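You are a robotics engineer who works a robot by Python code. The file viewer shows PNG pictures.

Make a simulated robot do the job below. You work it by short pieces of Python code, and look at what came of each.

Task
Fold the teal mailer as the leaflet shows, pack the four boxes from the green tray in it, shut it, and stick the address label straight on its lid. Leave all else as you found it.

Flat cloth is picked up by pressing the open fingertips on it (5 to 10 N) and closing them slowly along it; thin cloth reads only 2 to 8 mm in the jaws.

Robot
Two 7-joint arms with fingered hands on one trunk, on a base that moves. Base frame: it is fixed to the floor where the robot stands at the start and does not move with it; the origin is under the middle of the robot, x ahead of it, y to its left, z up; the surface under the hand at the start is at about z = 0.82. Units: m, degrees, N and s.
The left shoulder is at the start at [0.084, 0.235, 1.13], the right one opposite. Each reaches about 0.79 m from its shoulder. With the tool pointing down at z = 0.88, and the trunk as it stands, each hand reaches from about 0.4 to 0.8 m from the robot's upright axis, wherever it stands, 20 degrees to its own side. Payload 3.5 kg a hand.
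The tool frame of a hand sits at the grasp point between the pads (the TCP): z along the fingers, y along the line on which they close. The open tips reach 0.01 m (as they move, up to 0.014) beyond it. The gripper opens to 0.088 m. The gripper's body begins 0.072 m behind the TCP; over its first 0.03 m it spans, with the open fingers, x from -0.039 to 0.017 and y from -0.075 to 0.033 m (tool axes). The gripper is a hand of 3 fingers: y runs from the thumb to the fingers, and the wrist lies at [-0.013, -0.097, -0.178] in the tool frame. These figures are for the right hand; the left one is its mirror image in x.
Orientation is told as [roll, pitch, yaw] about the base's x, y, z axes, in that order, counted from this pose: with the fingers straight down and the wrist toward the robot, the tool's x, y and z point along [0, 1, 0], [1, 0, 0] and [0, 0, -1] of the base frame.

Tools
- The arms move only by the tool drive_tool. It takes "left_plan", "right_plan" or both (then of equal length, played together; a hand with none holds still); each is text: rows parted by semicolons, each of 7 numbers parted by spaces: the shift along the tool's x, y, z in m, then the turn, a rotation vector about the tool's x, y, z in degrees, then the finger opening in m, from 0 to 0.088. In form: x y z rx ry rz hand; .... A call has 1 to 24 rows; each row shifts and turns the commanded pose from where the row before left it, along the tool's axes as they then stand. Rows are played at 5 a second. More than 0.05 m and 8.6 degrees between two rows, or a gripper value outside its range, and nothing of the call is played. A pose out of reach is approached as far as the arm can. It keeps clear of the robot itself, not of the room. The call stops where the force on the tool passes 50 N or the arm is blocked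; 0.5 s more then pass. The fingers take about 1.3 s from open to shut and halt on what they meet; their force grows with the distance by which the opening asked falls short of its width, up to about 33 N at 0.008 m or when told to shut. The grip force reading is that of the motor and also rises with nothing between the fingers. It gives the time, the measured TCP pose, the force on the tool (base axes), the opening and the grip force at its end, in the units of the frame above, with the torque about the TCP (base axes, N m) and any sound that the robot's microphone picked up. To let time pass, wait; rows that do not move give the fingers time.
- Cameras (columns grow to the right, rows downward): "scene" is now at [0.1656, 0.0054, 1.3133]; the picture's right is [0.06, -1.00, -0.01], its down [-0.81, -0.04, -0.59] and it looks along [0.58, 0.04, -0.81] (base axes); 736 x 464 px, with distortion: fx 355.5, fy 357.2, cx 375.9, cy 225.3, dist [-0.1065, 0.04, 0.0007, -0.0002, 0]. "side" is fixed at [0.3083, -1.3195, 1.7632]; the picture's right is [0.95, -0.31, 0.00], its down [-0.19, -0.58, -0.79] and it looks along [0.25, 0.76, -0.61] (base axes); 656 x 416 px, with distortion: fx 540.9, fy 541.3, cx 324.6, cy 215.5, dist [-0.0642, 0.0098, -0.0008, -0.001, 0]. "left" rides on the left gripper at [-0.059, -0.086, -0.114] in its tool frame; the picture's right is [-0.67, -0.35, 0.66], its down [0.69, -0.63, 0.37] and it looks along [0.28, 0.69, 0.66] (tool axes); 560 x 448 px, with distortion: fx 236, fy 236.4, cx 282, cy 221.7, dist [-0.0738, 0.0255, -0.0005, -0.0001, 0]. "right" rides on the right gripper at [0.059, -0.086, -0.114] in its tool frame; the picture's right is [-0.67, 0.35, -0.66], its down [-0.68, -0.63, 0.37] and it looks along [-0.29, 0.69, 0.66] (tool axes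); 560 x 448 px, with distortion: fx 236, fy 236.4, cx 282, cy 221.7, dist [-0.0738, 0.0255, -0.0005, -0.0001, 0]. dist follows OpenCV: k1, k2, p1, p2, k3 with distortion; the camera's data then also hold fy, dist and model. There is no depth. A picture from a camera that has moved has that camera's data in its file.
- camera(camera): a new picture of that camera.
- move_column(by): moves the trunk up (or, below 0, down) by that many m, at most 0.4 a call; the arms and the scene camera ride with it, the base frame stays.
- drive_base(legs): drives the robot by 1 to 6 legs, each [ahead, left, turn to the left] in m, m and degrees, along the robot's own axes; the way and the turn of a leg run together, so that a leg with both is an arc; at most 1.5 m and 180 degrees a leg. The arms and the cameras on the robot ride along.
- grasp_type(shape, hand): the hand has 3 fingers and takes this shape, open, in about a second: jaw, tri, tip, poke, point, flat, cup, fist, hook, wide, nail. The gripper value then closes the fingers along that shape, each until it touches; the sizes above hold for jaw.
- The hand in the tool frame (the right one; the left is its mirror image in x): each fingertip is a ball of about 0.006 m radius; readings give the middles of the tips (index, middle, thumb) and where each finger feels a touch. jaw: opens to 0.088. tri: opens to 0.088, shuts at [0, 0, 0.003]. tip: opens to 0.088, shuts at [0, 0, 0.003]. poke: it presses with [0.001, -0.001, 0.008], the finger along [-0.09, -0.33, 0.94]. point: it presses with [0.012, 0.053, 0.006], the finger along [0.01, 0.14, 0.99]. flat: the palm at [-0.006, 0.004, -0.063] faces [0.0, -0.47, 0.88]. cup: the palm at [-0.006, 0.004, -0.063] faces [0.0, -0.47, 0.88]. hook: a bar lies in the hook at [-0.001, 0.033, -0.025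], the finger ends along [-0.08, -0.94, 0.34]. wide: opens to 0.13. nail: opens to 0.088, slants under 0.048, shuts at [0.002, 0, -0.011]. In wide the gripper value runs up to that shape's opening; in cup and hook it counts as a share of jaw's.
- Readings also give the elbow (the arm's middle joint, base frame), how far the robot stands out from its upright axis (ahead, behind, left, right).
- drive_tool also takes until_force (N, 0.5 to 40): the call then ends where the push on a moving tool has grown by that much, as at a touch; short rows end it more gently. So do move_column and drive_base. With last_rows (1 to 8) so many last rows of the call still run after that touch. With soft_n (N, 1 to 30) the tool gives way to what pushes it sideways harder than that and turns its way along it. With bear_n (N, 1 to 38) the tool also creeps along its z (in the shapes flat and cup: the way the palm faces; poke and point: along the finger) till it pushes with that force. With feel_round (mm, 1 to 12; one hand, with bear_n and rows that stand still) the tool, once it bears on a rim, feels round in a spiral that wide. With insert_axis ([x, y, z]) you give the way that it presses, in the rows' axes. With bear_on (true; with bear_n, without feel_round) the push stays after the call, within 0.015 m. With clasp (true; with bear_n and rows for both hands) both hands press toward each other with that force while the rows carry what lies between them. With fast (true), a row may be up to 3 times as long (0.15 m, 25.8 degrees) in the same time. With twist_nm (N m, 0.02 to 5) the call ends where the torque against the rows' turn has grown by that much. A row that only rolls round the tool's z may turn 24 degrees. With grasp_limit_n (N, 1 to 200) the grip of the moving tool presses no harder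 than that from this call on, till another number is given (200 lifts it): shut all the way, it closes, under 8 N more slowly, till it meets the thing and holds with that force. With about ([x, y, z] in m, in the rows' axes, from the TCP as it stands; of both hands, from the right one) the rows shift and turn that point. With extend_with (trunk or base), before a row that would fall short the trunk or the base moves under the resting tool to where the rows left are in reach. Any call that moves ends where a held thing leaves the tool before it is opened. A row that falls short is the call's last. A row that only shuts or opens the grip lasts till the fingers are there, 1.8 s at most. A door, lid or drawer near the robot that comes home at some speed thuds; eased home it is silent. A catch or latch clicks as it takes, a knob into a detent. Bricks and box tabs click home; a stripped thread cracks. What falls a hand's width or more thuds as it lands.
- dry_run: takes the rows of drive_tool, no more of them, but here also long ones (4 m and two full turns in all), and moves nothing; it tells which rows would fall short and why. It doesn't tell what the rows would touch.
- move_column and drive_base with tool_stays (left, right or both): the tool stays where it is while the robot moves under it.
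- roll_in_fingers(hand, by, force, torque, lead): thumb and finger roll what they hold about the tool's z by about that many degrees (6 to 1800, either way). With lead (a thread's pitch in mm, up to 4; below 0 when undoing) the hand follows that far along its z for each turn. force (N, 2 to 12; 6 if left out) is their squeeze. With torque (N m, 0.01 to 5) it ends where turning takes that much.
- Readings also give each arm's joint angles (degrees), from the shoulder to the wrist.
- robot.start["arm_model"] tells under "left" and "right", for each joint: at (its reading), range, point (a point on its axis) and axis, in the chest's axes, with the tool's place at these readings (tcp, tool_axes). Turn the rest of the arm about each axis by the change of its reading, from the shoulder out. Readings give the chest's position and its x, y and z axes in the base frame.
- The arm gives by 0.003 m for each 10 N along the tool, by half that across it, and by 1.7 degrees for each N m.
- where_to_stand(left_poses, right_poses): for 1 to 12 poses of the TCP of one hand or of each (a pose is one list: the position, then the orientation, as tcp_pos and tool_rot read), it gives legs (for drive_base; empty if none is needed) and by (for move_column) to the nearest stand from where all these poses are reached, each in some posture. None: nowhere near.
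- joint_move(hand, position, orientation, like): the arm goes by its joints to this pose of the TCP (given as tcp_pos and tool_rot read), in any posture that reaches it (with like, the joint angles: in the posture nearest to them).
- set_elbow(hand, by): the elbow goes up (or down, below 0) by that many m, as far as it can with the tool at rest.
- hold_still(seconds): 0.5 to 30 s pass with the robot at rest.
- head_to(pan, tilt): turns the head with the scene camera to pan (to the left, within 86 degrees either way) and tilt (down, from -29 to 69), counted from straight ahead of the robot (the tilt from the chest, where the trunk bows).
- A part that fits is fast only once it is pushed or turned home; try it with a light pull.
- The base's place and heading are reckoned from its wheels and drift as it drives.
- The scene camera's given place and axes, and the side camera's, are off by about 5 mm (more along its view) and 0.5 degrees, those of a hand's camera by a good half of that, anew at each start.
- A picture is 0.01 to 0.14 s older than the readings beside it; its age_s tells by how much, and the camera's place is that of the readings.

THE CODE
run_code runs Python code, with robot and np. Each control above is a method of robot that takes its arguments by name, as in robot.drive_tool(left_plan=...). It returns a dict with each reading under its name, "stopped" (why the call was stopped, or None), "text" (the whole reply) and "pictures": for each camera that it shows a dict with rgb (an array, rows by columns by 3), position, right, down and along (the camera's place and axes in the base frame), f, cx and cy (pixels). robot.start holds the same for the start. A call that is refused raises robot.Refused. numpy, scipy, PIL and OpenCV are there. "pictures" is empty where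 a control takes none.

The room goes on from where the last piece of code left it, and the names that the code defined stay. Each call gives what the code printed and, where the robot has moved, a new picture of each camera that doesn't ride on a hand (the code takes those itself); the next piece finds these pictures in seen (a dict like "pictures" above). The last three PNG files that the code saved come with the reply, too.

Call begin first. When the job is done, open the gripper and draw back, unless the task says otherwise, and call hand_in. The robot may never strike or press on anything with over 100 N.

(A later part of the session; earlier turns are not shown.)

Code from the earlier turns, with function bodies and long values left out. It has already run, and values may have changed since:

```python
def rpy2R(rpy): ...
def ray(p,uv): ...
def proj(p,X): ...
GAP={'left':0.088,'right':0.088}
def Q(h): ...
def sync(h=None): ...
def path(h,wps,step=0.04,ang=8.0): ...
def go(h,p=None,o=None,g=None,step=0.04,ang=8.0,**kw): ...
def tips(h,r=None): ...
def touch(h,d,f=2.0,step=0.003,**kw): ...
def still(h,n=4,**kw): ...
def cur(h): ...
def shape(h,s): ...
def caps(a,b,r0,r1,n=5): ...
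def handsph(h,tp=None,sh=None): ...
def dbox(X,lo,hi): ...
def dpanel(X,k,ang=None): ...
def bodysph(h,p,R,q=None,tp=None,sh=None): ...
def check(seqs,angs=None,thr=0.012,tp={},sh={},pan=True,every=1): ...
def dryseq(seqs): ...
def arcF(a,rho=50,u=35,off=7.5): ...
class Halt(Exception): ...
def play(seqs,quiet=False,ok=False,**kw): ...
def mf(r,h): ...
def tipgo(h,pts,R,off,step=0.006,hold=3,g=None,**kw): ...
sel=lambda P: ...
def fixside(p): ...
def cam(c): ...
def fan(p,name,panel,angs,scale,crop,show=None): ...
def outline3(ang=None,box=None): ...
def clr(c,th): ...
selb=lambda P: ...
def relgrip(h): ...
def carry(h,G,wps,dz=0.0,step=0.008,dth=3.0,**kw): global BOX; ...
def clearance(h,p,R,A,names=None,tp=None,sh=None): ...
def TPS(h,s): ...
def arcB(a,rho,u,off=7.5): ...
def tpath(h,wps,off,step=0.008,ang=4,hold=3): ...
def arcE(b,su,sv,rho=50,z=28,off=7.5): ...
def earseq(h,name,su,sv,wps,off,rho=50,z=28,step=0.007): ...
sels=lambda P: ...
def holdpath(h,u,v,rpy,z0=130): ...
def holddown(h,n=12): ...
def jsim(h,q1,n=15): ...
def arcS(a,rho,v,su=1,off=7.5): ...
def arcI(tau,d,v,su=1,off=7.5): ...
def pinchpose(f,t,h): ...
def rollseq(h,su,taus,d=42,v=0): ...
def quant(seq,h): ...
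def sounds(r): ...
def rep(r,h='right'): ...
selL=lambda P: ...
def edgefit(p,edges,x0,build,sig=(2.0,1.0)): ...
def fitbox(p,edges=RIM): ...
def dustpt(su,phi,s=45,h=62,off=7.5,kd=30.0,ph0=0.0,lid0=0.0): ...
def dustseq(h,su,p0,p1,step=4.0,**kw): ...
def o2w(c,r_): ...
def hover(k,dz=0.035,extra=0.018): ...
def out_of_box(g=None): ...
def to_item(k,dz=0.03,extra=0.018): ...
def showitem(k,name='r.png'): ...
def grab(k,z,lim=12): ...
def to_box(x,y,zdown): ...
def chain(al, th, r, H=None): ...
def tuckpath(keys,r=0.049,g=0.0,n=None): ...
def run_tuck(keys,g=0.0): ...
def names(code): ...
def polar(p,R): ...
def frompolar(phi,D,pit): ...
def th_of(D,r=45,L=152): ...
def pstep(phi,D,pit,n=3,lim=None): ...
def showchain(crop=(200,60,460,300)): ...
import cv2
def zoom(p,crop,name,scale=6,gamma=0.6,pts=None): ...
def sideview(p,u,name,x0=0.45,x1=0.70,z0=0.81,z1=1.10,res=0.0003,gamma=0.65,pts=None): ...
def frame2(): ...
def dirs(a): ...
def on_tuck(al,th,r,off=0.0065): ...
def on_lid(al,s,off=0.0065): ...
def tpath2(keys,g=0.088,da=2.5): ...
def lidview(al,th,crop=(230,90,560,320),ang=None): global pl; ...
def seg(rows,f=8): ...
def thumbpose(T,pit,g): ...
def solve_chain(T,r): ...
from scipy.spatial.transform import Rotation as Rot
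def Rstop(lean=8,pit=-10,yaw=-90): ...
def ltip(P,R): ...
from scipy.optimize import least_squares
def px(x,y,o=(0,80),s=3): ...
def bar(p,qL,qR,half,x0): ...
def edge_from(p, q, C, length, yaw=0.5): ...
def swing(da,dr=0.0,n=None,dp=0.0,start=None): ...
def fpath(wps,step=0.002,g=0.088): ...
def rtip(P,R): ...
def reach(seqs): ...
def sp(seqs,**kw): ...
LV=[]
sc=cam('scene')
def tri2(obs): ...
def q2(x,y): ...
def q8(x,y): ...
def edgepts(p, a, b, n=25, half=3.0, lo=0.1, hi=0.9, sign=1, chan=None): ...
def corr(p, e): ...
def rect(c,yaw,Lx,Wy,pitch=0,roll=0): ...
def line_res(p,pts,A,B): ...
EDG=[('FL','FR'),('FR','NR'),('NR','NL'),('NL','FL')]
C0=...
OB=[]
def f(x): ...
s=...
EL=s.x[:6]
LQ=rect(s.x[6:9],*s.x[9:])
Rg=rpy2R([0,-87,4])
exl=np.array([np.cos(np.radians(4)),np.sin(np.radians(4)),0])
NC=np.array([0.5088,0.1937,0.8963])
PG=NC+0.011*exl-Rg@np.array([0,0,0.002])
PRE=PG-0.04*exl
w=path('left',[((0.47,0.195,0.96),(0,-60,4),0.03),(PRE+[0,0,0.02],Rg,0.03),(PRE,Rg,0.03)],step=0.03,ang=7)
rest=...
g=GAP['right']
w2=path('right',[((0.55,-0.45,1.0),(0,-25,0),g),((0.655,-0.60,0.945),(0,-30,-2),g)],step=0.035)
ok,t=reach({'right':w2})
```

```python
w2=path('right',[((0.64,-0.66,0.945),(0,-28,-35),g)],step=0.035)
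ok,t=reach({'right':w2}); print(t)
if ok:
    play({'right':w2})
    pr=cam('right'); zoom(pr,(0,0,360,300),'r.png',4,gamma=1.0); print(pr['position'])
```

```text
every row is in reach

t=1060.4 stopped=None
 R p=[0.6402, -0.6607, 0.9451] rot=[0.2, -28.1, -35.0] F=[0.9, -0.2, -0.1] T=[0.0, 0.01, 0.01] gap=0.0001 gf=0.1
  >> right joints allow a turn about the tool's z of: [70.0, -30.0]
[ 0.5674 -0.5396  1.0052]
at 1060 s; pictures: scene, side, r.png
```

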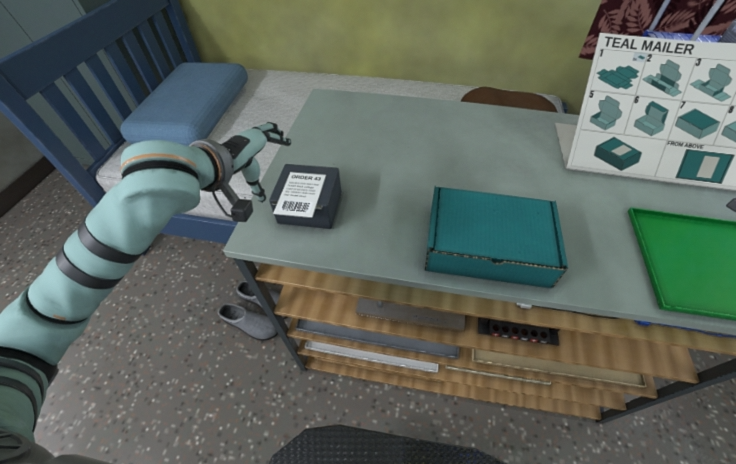

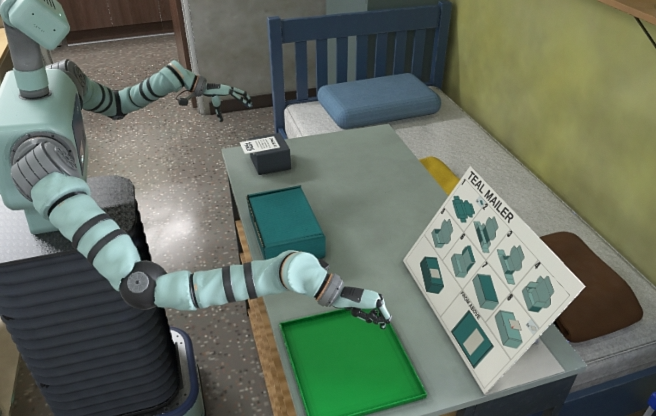

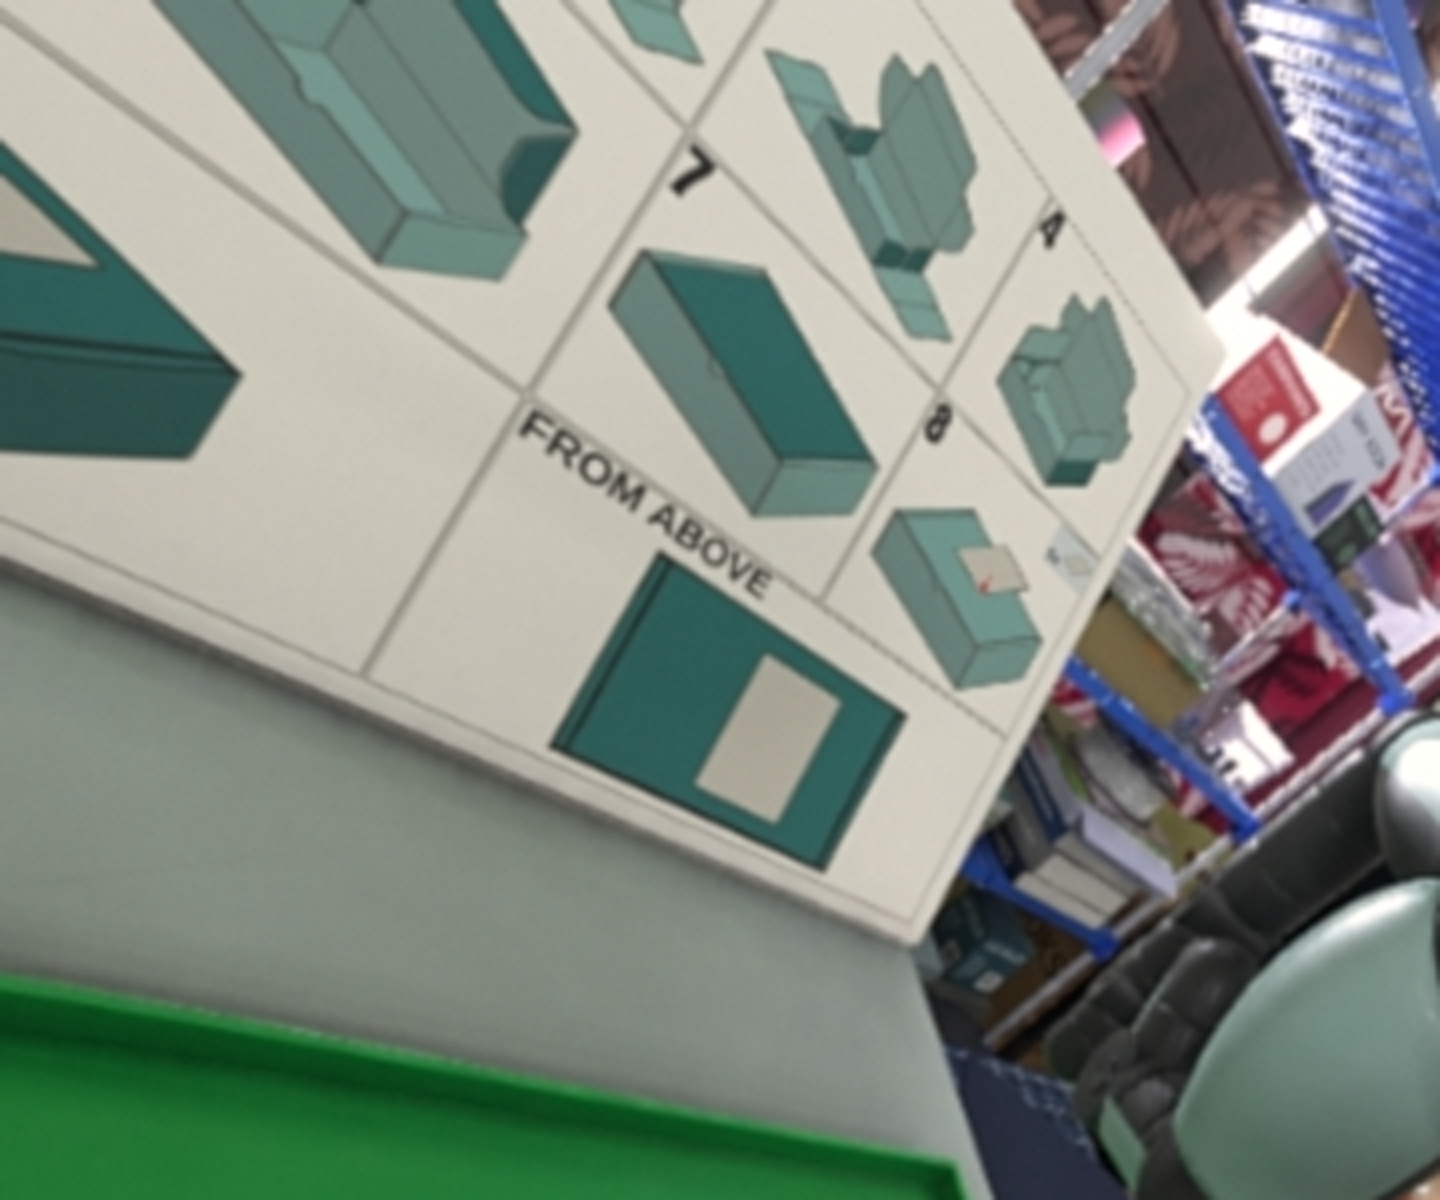

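```python
def und(p,q):
    d=np.array(ray(p,np.array(q,float))).reshape(-1,3); M=np.stack([p['right'],p['down'],p['along']],1); c=d@M; return (c[:,:2]/c[:,2:]).astype(np.float32)
q4=lambda L:[px(x,y,(0,0),4) for x,y in L]
H=cv2.getPerspectiveTransform(und(pr,q4([(661,552),(906,714),(824,871),(551,746)])),np.float32([[-116,78.5],[116,78.5],[116,-78.5],[-116,-78.5]]))
lab=cv2.perspectiveTransform(und(pr,q4([(765,654),(840,702),(777,825),(695,786)]))[None],H)[0]; print(lab,lab.mean(0))
sp({'right':path('right',[((0.56,-0.50,1.0),(0,-20,0),g),((0.52,-0.40,1.02),(0,-15,30),g)],step=0.035)},quiet=True)
sp({'left':w})
pl=cam('left'); plc=corr(pl,EL); zoom(plc,(150,100,560,448),'l.png',3,gamma=0.7,pts=list(LQ.values())+list(tips('left')))
sd=cam('side'); zoom(sd,(170,110,310,200),'s.png',8,gamma=0.8)
```

```text
[[-17.4828  56.3375]
 [ 56.0429  55.8471]
 [ 57.8925 -60.0116]
 [-16.1866 -60.2641]] [20.0665 -2.0228]
t=1066.8 stopped=None
 L p=[0.4778, 0.191, 0.8967] rot=[-2.1, -86.8, 6.3] F=[-0.2, -0.4, -0.7] T=[0.04, 0.0, 0.01] gap=0.0301 gf=0.0
  >> left joints allow a turn about the tool's z of: [360.0, -20.0]
at 1067 s; pictures: scene, side, l.png, s.png
```

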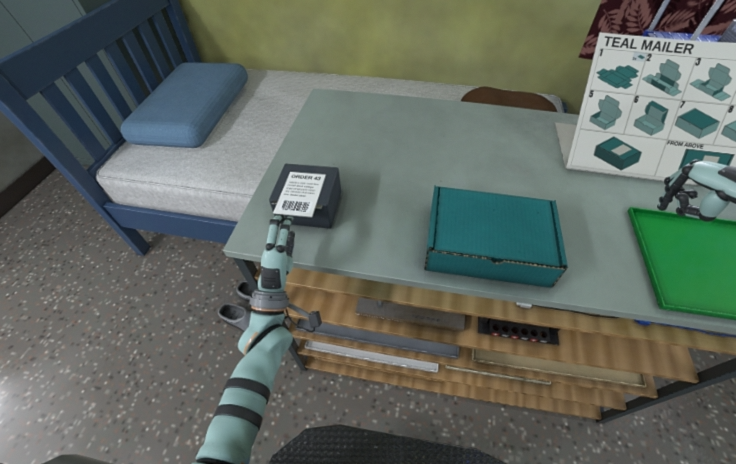

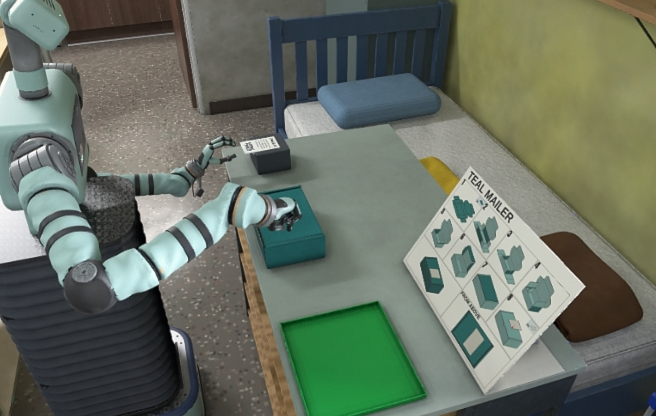

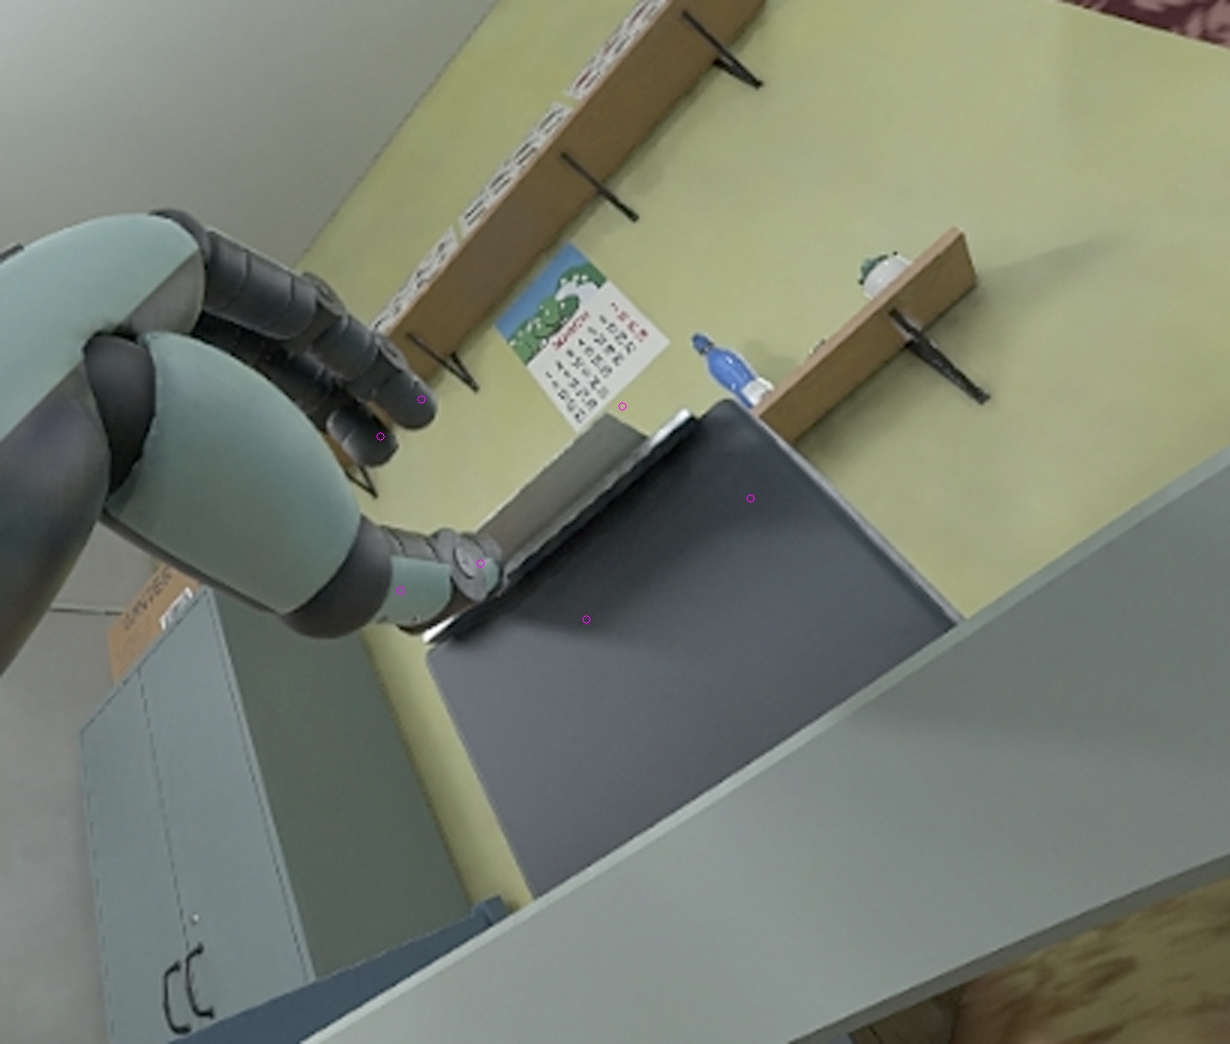

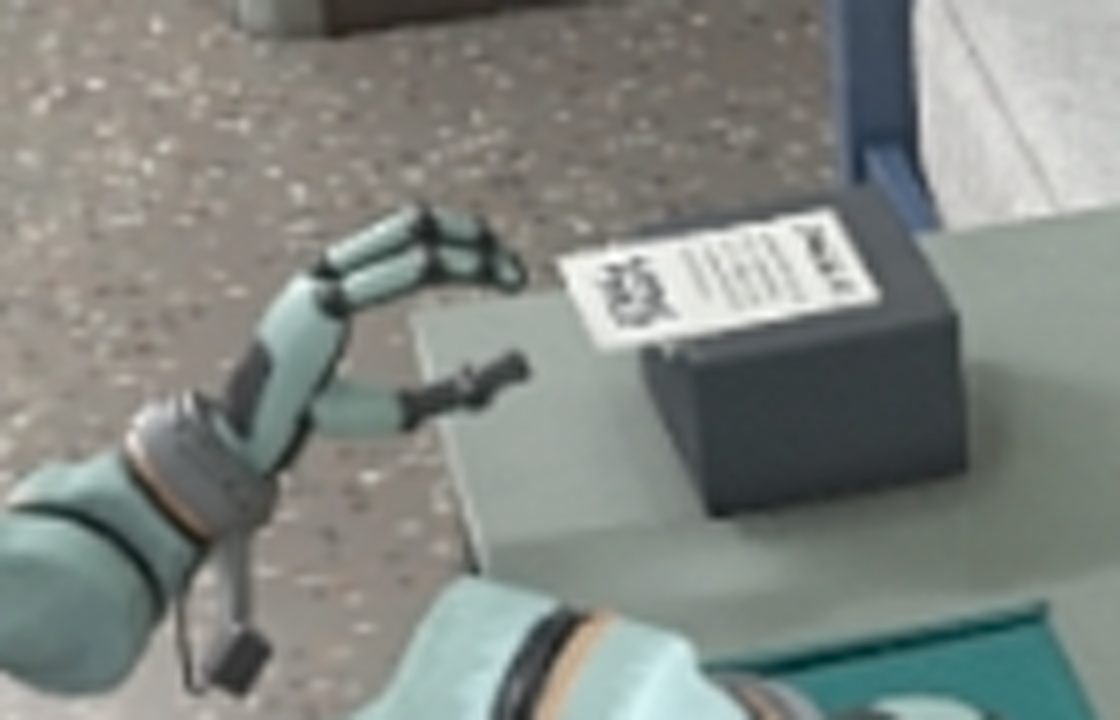

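```python
sc0=cam('scene'); sd0=cam('side')
r=touch('left',PG-cur('left')[0],f=2.0,step=0.003)
pl=cam('left'); plc=corr(pl,EL); zoom(plc,(200,120,450,340),'l.png',5,gamma=0.7,pts=list(LQ.values())+list(tips('left')))
sd=cam('side'); zoom(sd,(190,120,300,190),'s.png',10,gamma=0.8)
sc=cam('scene'); zoom(sc,(250,150,360,260),'s2.png',8,gamma=0.8)
```

```text
t=1070.0 stopped=None
 L p=[0.5174, 0.1937, 0.8944] rot=[-1.7, -86.9, 5.9] F=[0.6, 0.2, -0.4] T=[0.01, -0.02, -0.01] gap=0.0301 gf=0.0
  >> left joints allow a turn about the tool's z of: [360.0, -20.0]
at 1070 s; pictures: scene, side, l.png, s.png, s2.png
```

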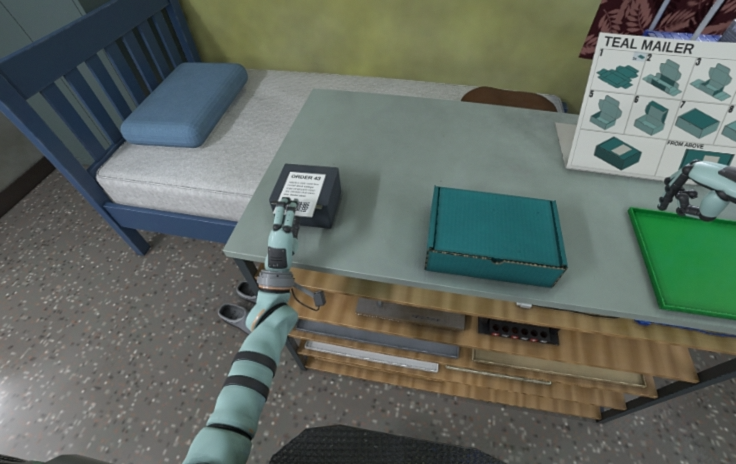

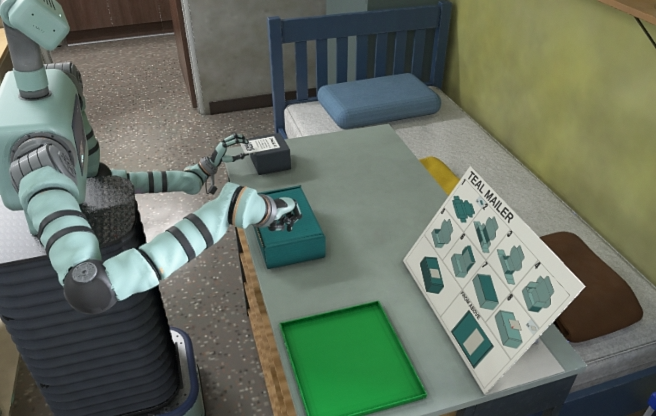

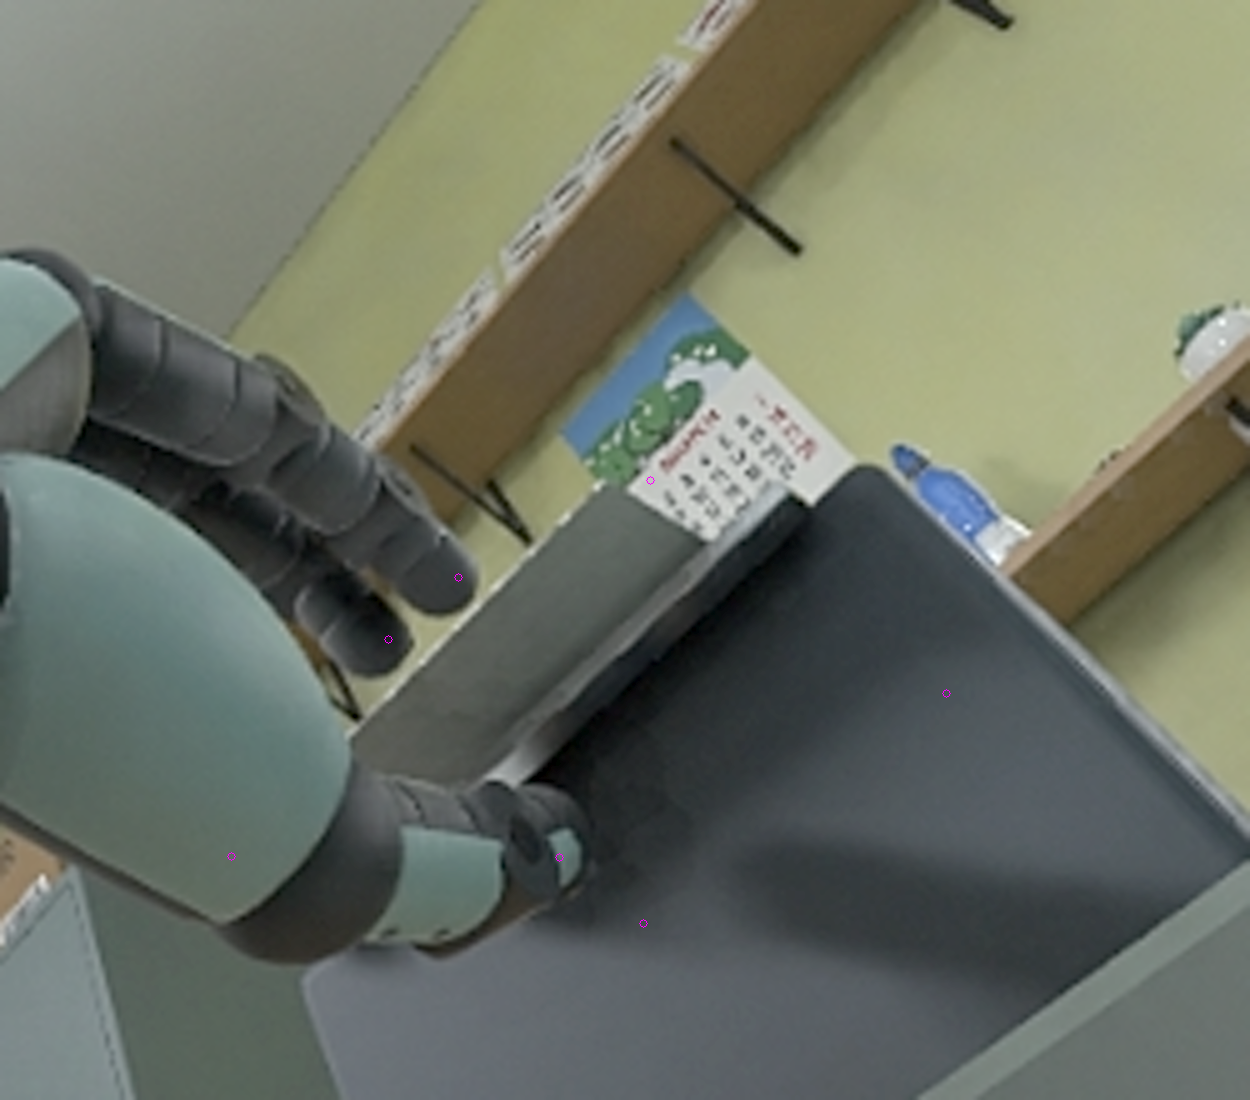

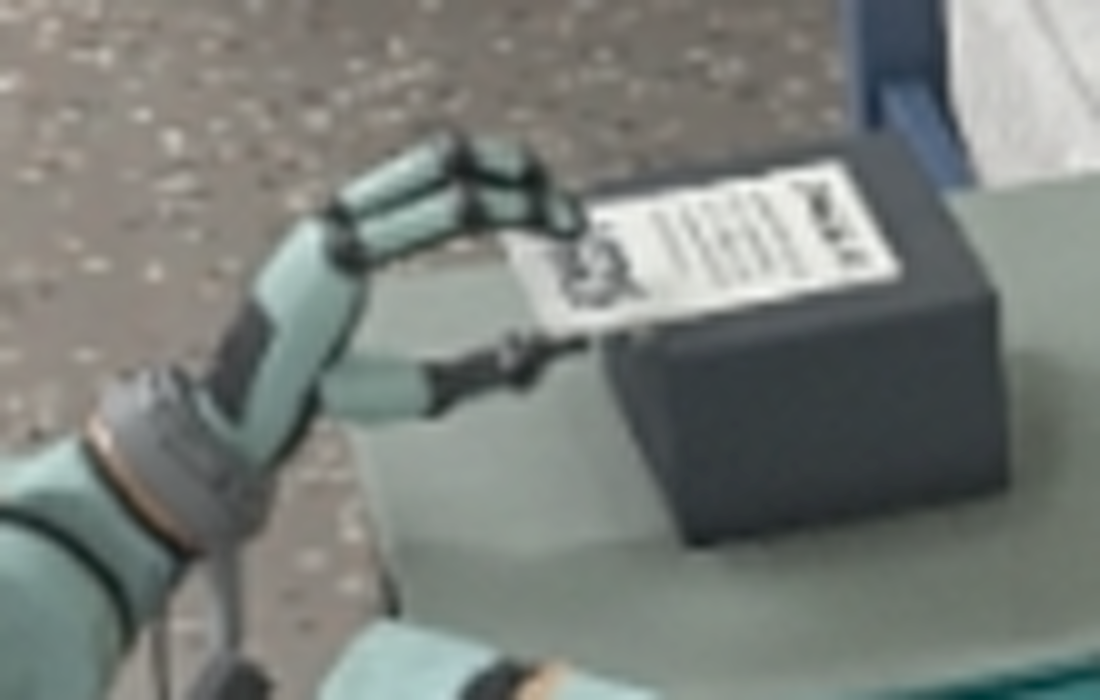

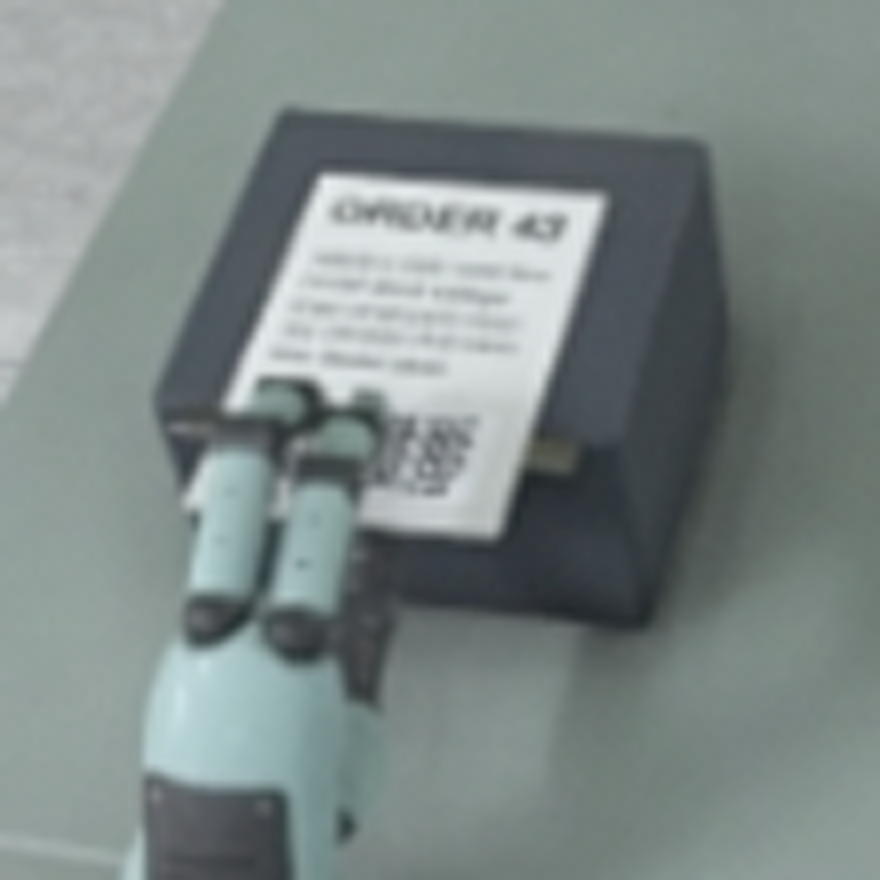

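```python
p,R=cur('left')
go('left',p=p+np.array([-0.002,0,0.0017]),quiet=True)
p,R=cur('left')
r=play({'left':[(p,R,0.02),(p,R,0.012),(p,R,0.006),(p,R,0.0)]+[(p,R,0.0)]*4},ok=True,grasp_limit_n=12)
print(r['left_fingertips'])
pl=cam('left'); plc=corr(pl,EL); zoom(plc,(200,120,450,340),'l.png',4,gamma=0.7)
sd=cam('side'); zoom(sd,(190,120,300,190),'s.png',10,gamma=0.8)
```

```text
t=1073.6 stopped=None
 L p=[0.5158, 0.1953, 0.8971] rot=[-2.0, -86.8, 6.3] F=[0.4, -0.4, 0.4] T=[0.0, -0.02, -0.02] gap=0.0059 gf=11.9
  >> left_mean force: [0.02, -0.07, 0.03]
  >> left_touch: [[-0.0052, 0.0023, 0.0016], [0.0098, 0.0022, 0.0015], [-0.001, 0.0009, 0.0004]]
  >> right_mean force: [0.07, 0.1, -0.01]
  >> left joints allow a turn about the tool's z of: [360.0, -20.0]
[[-0.0049, 0.0059, 0.0022], [0.0101, 0.0067, 0.0019], [-0.0004, -0.0028, -0.0001]]
at 1074 s; pictures: scene, side, l.png, s.png
```

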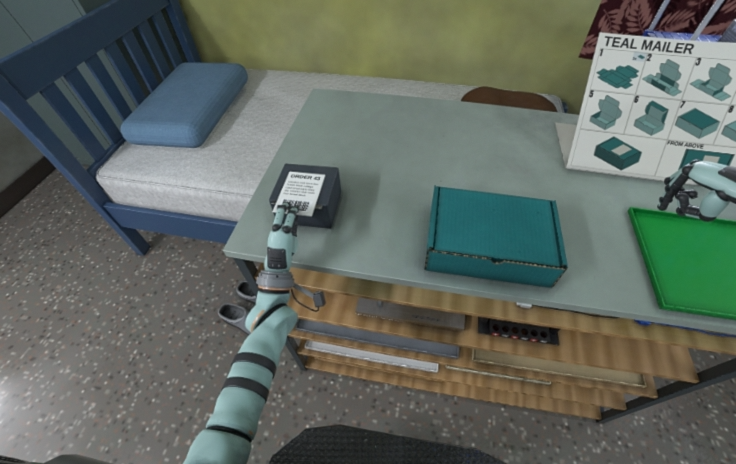

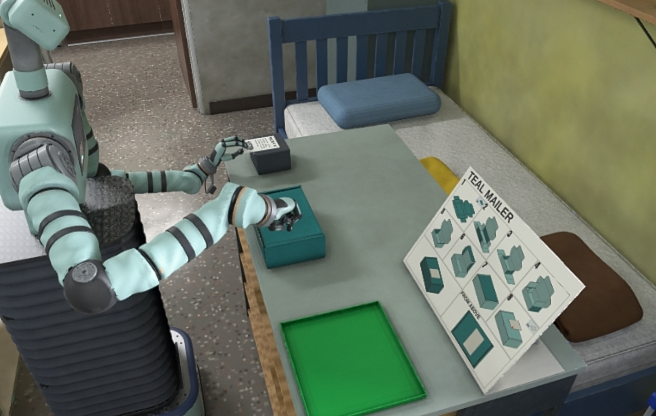

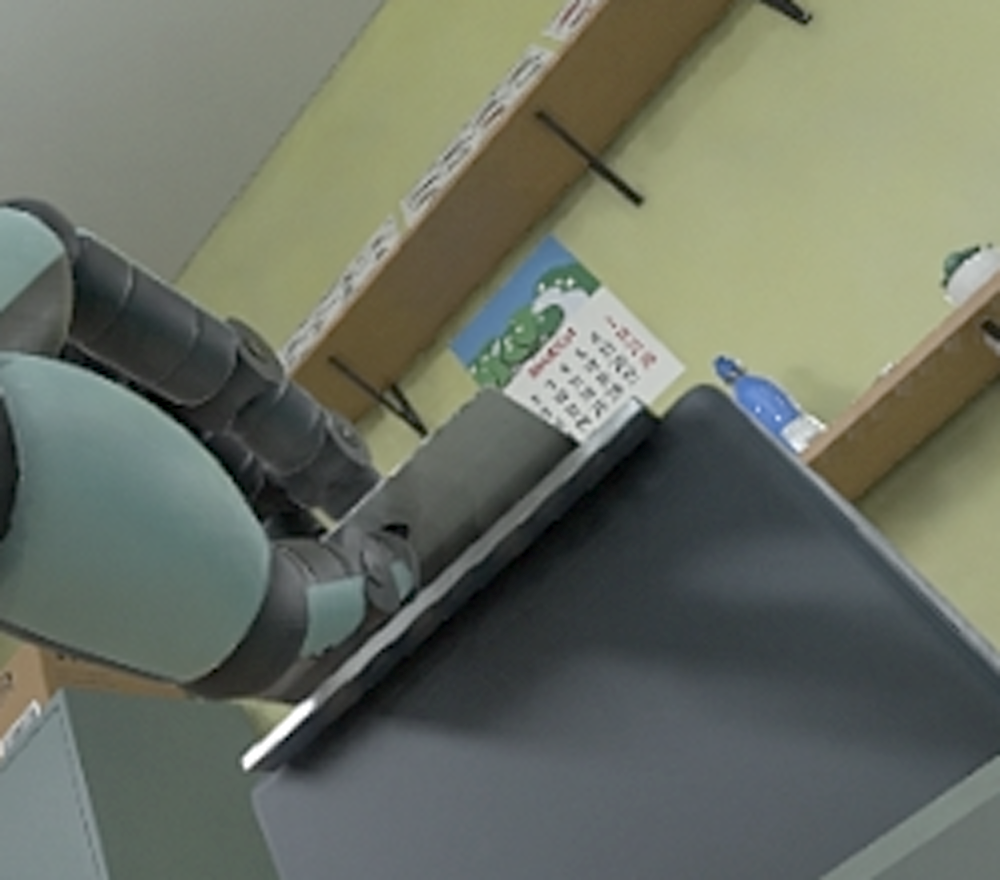

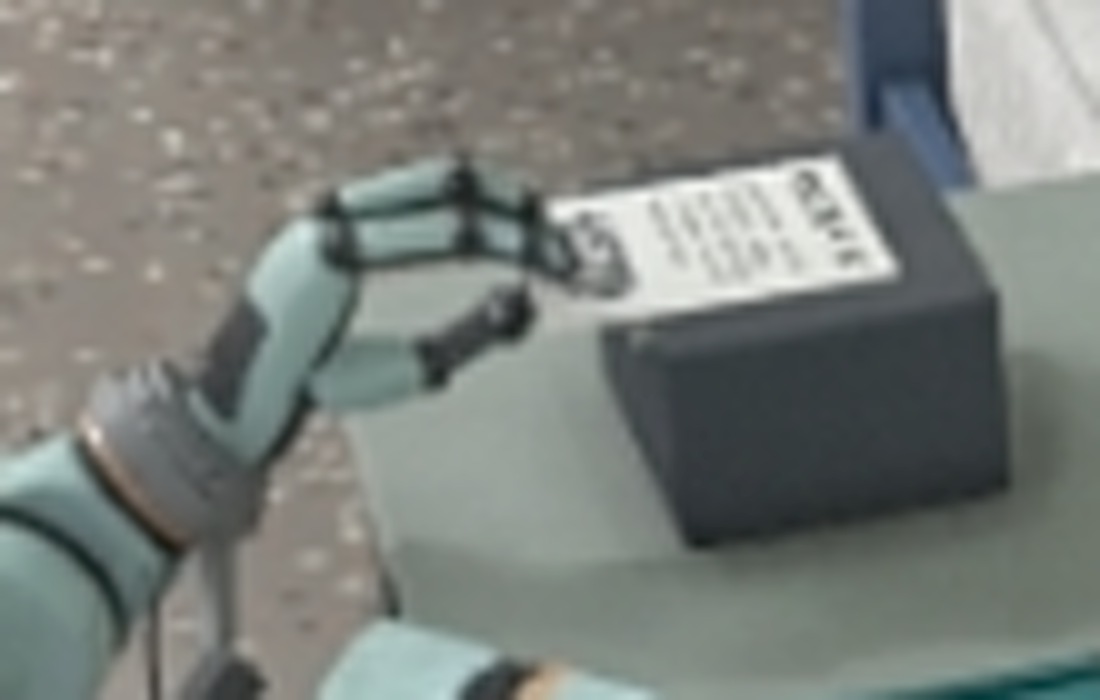

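```python
r=touch('left',[-0.008,-0.0005,0.008],f=4.0,step=0.0015)
r=still('left',4); print(mf(r,'left'), r.get('left_touch'))
pl=cam('left'); plc=corr(pl,EL); zoom(plc,(200,120,450,340),'l.png',4,gamma=0.7)
sd=cam('side'); zoom(sd,(190,120,300,190),'s.png',10,gamma=0.8)
sc=cam('scene'); zoom(sc,(250,150,360,260),'s2.png',8,gamma=0.8)
```

```text
t=1075.7 stopped=None
 L p=[0.5089, 0.1941, 0.9046] rot=[-1.7, -86.8, 5.9] F=[0.9, 0.7, -0.1] T=[-0.01, 0.0, -0.02] gap=0.0056 gf=12.7
  >> left_touch: [[-0.0052, 0.0023, 0.0016], [0.0098, 0.0028, 0.0023], [-0.0017, 0.0011, 0.0017]]
  >> left joints allow a turn about the tool's z of: [360.0, -20.0]
[0.05 0.   0.17] [[-0.0048, 0.0016, 0.0021], [0.0087, 0.002, 0.0017], [-0.0007, 0.0021, 0.001]]
at 1077 s; pictures: scene, side, l.png, s.png, s2.png
```

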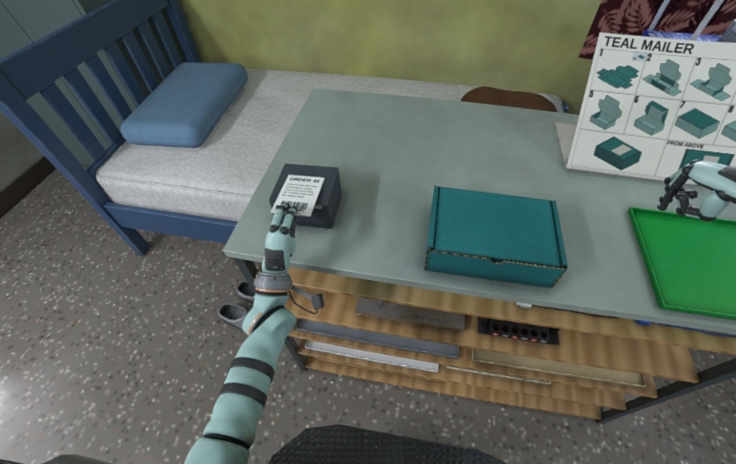

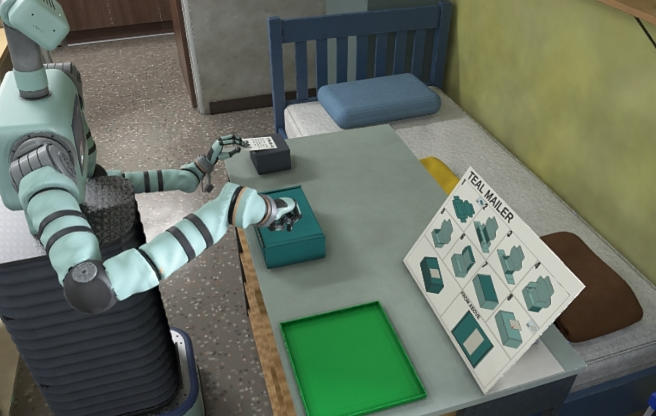

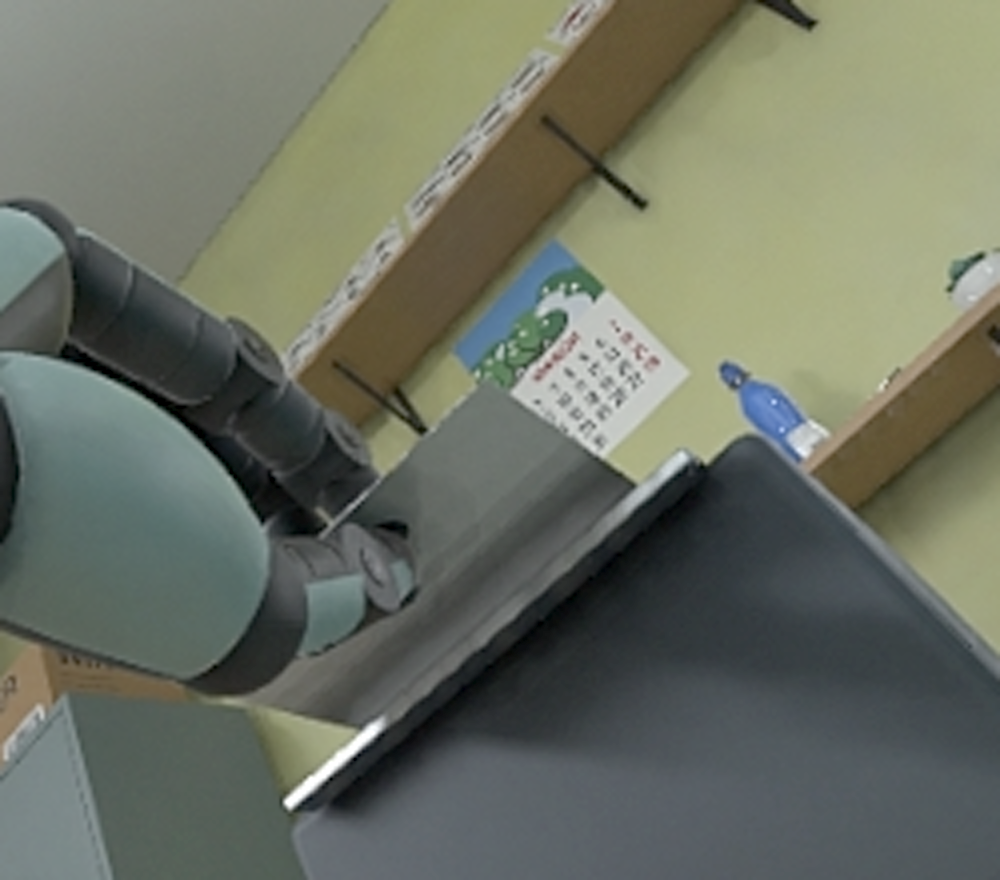

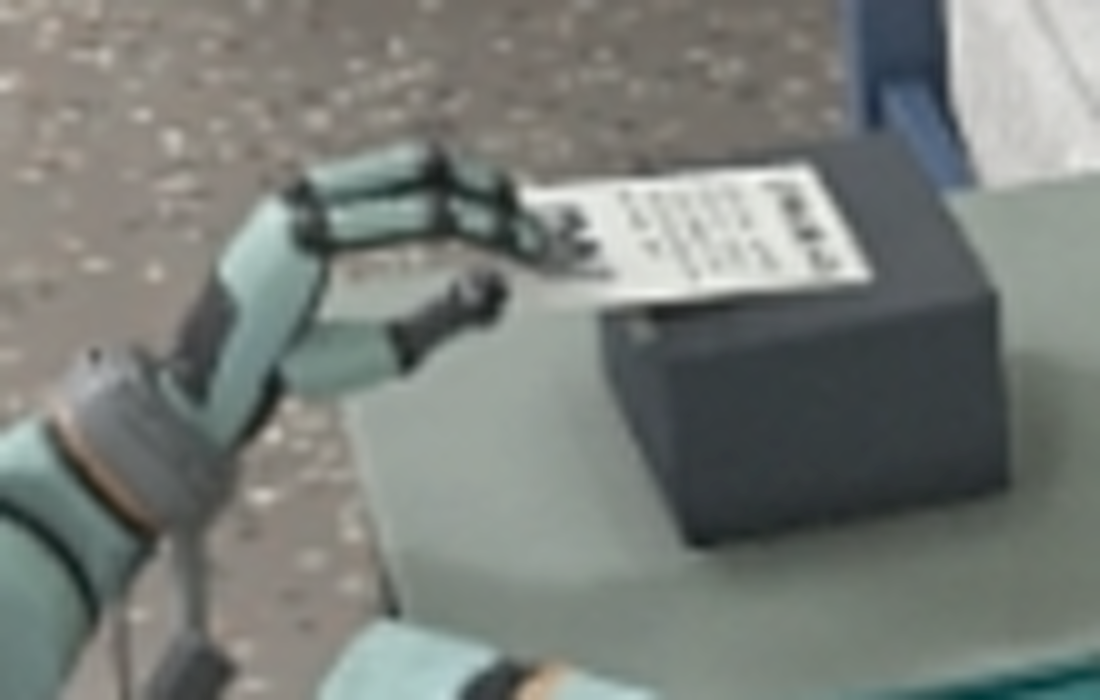

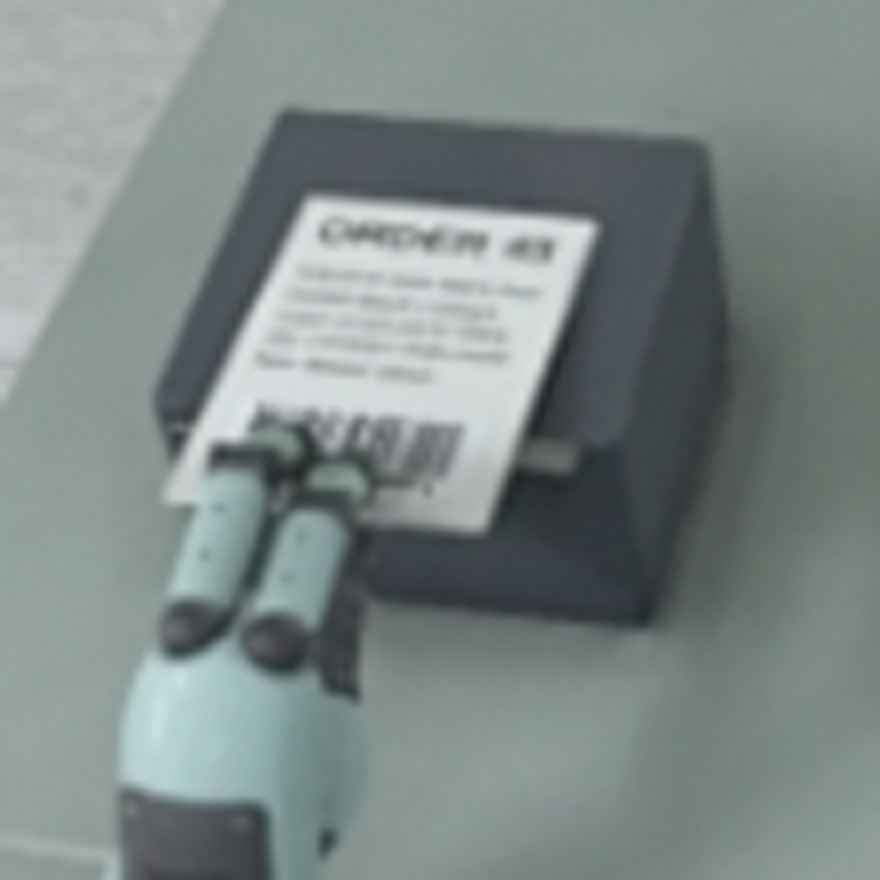

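```python
p,R=cur('left')
r=sp({'left':path('left',[(p+[-0.012,0,0.025],R,0.0),(p+[-0.02,0,0.07],R,0.0)],step=0.006)})
r=still('left',6); print(mf(r,'left'), r.get('left_touch'))
pl=cam('left'); plc=corr(pl,EL); zoom(plc,(200,120,450,340),'l.png',4,gamma=0.7)
sd=cam('side'); zoom(sd,(180,95,300,185),'s.png',10,gamma=0.8)
sc=cam('scene'); zoom(sc,(220,130,350,250),'s2.png',8,gamma=0.8)
```

```text
t=1079.6 stopped=None
 L p=[0.4877, 0.1944, 0.976] rot=[-1.6, -86.8, 5.7] F=[-0.8, -0.7, -0.6] T=[0.0, 0.05, -0.01] gap=0.0058 gf=12.3
  >> left_touch: [[-0.0055, 0.0023, 0.002], [0.0093, 0.0017, 0.0009], [-0.0004, 0.0015, 0.0009]]
  >> left joints allow a turn about the tool's z of: [280.0, -10.0]
[-0.21 -0.16  0.04] [[-0.005, 0.0019, 0.0016], [0.0095, 0.0019, 0.0], [-0.0005, 0.0027, 0.0013]]
at 1081 s; pictures: scene, side, l.png, s.png, s2.png
```

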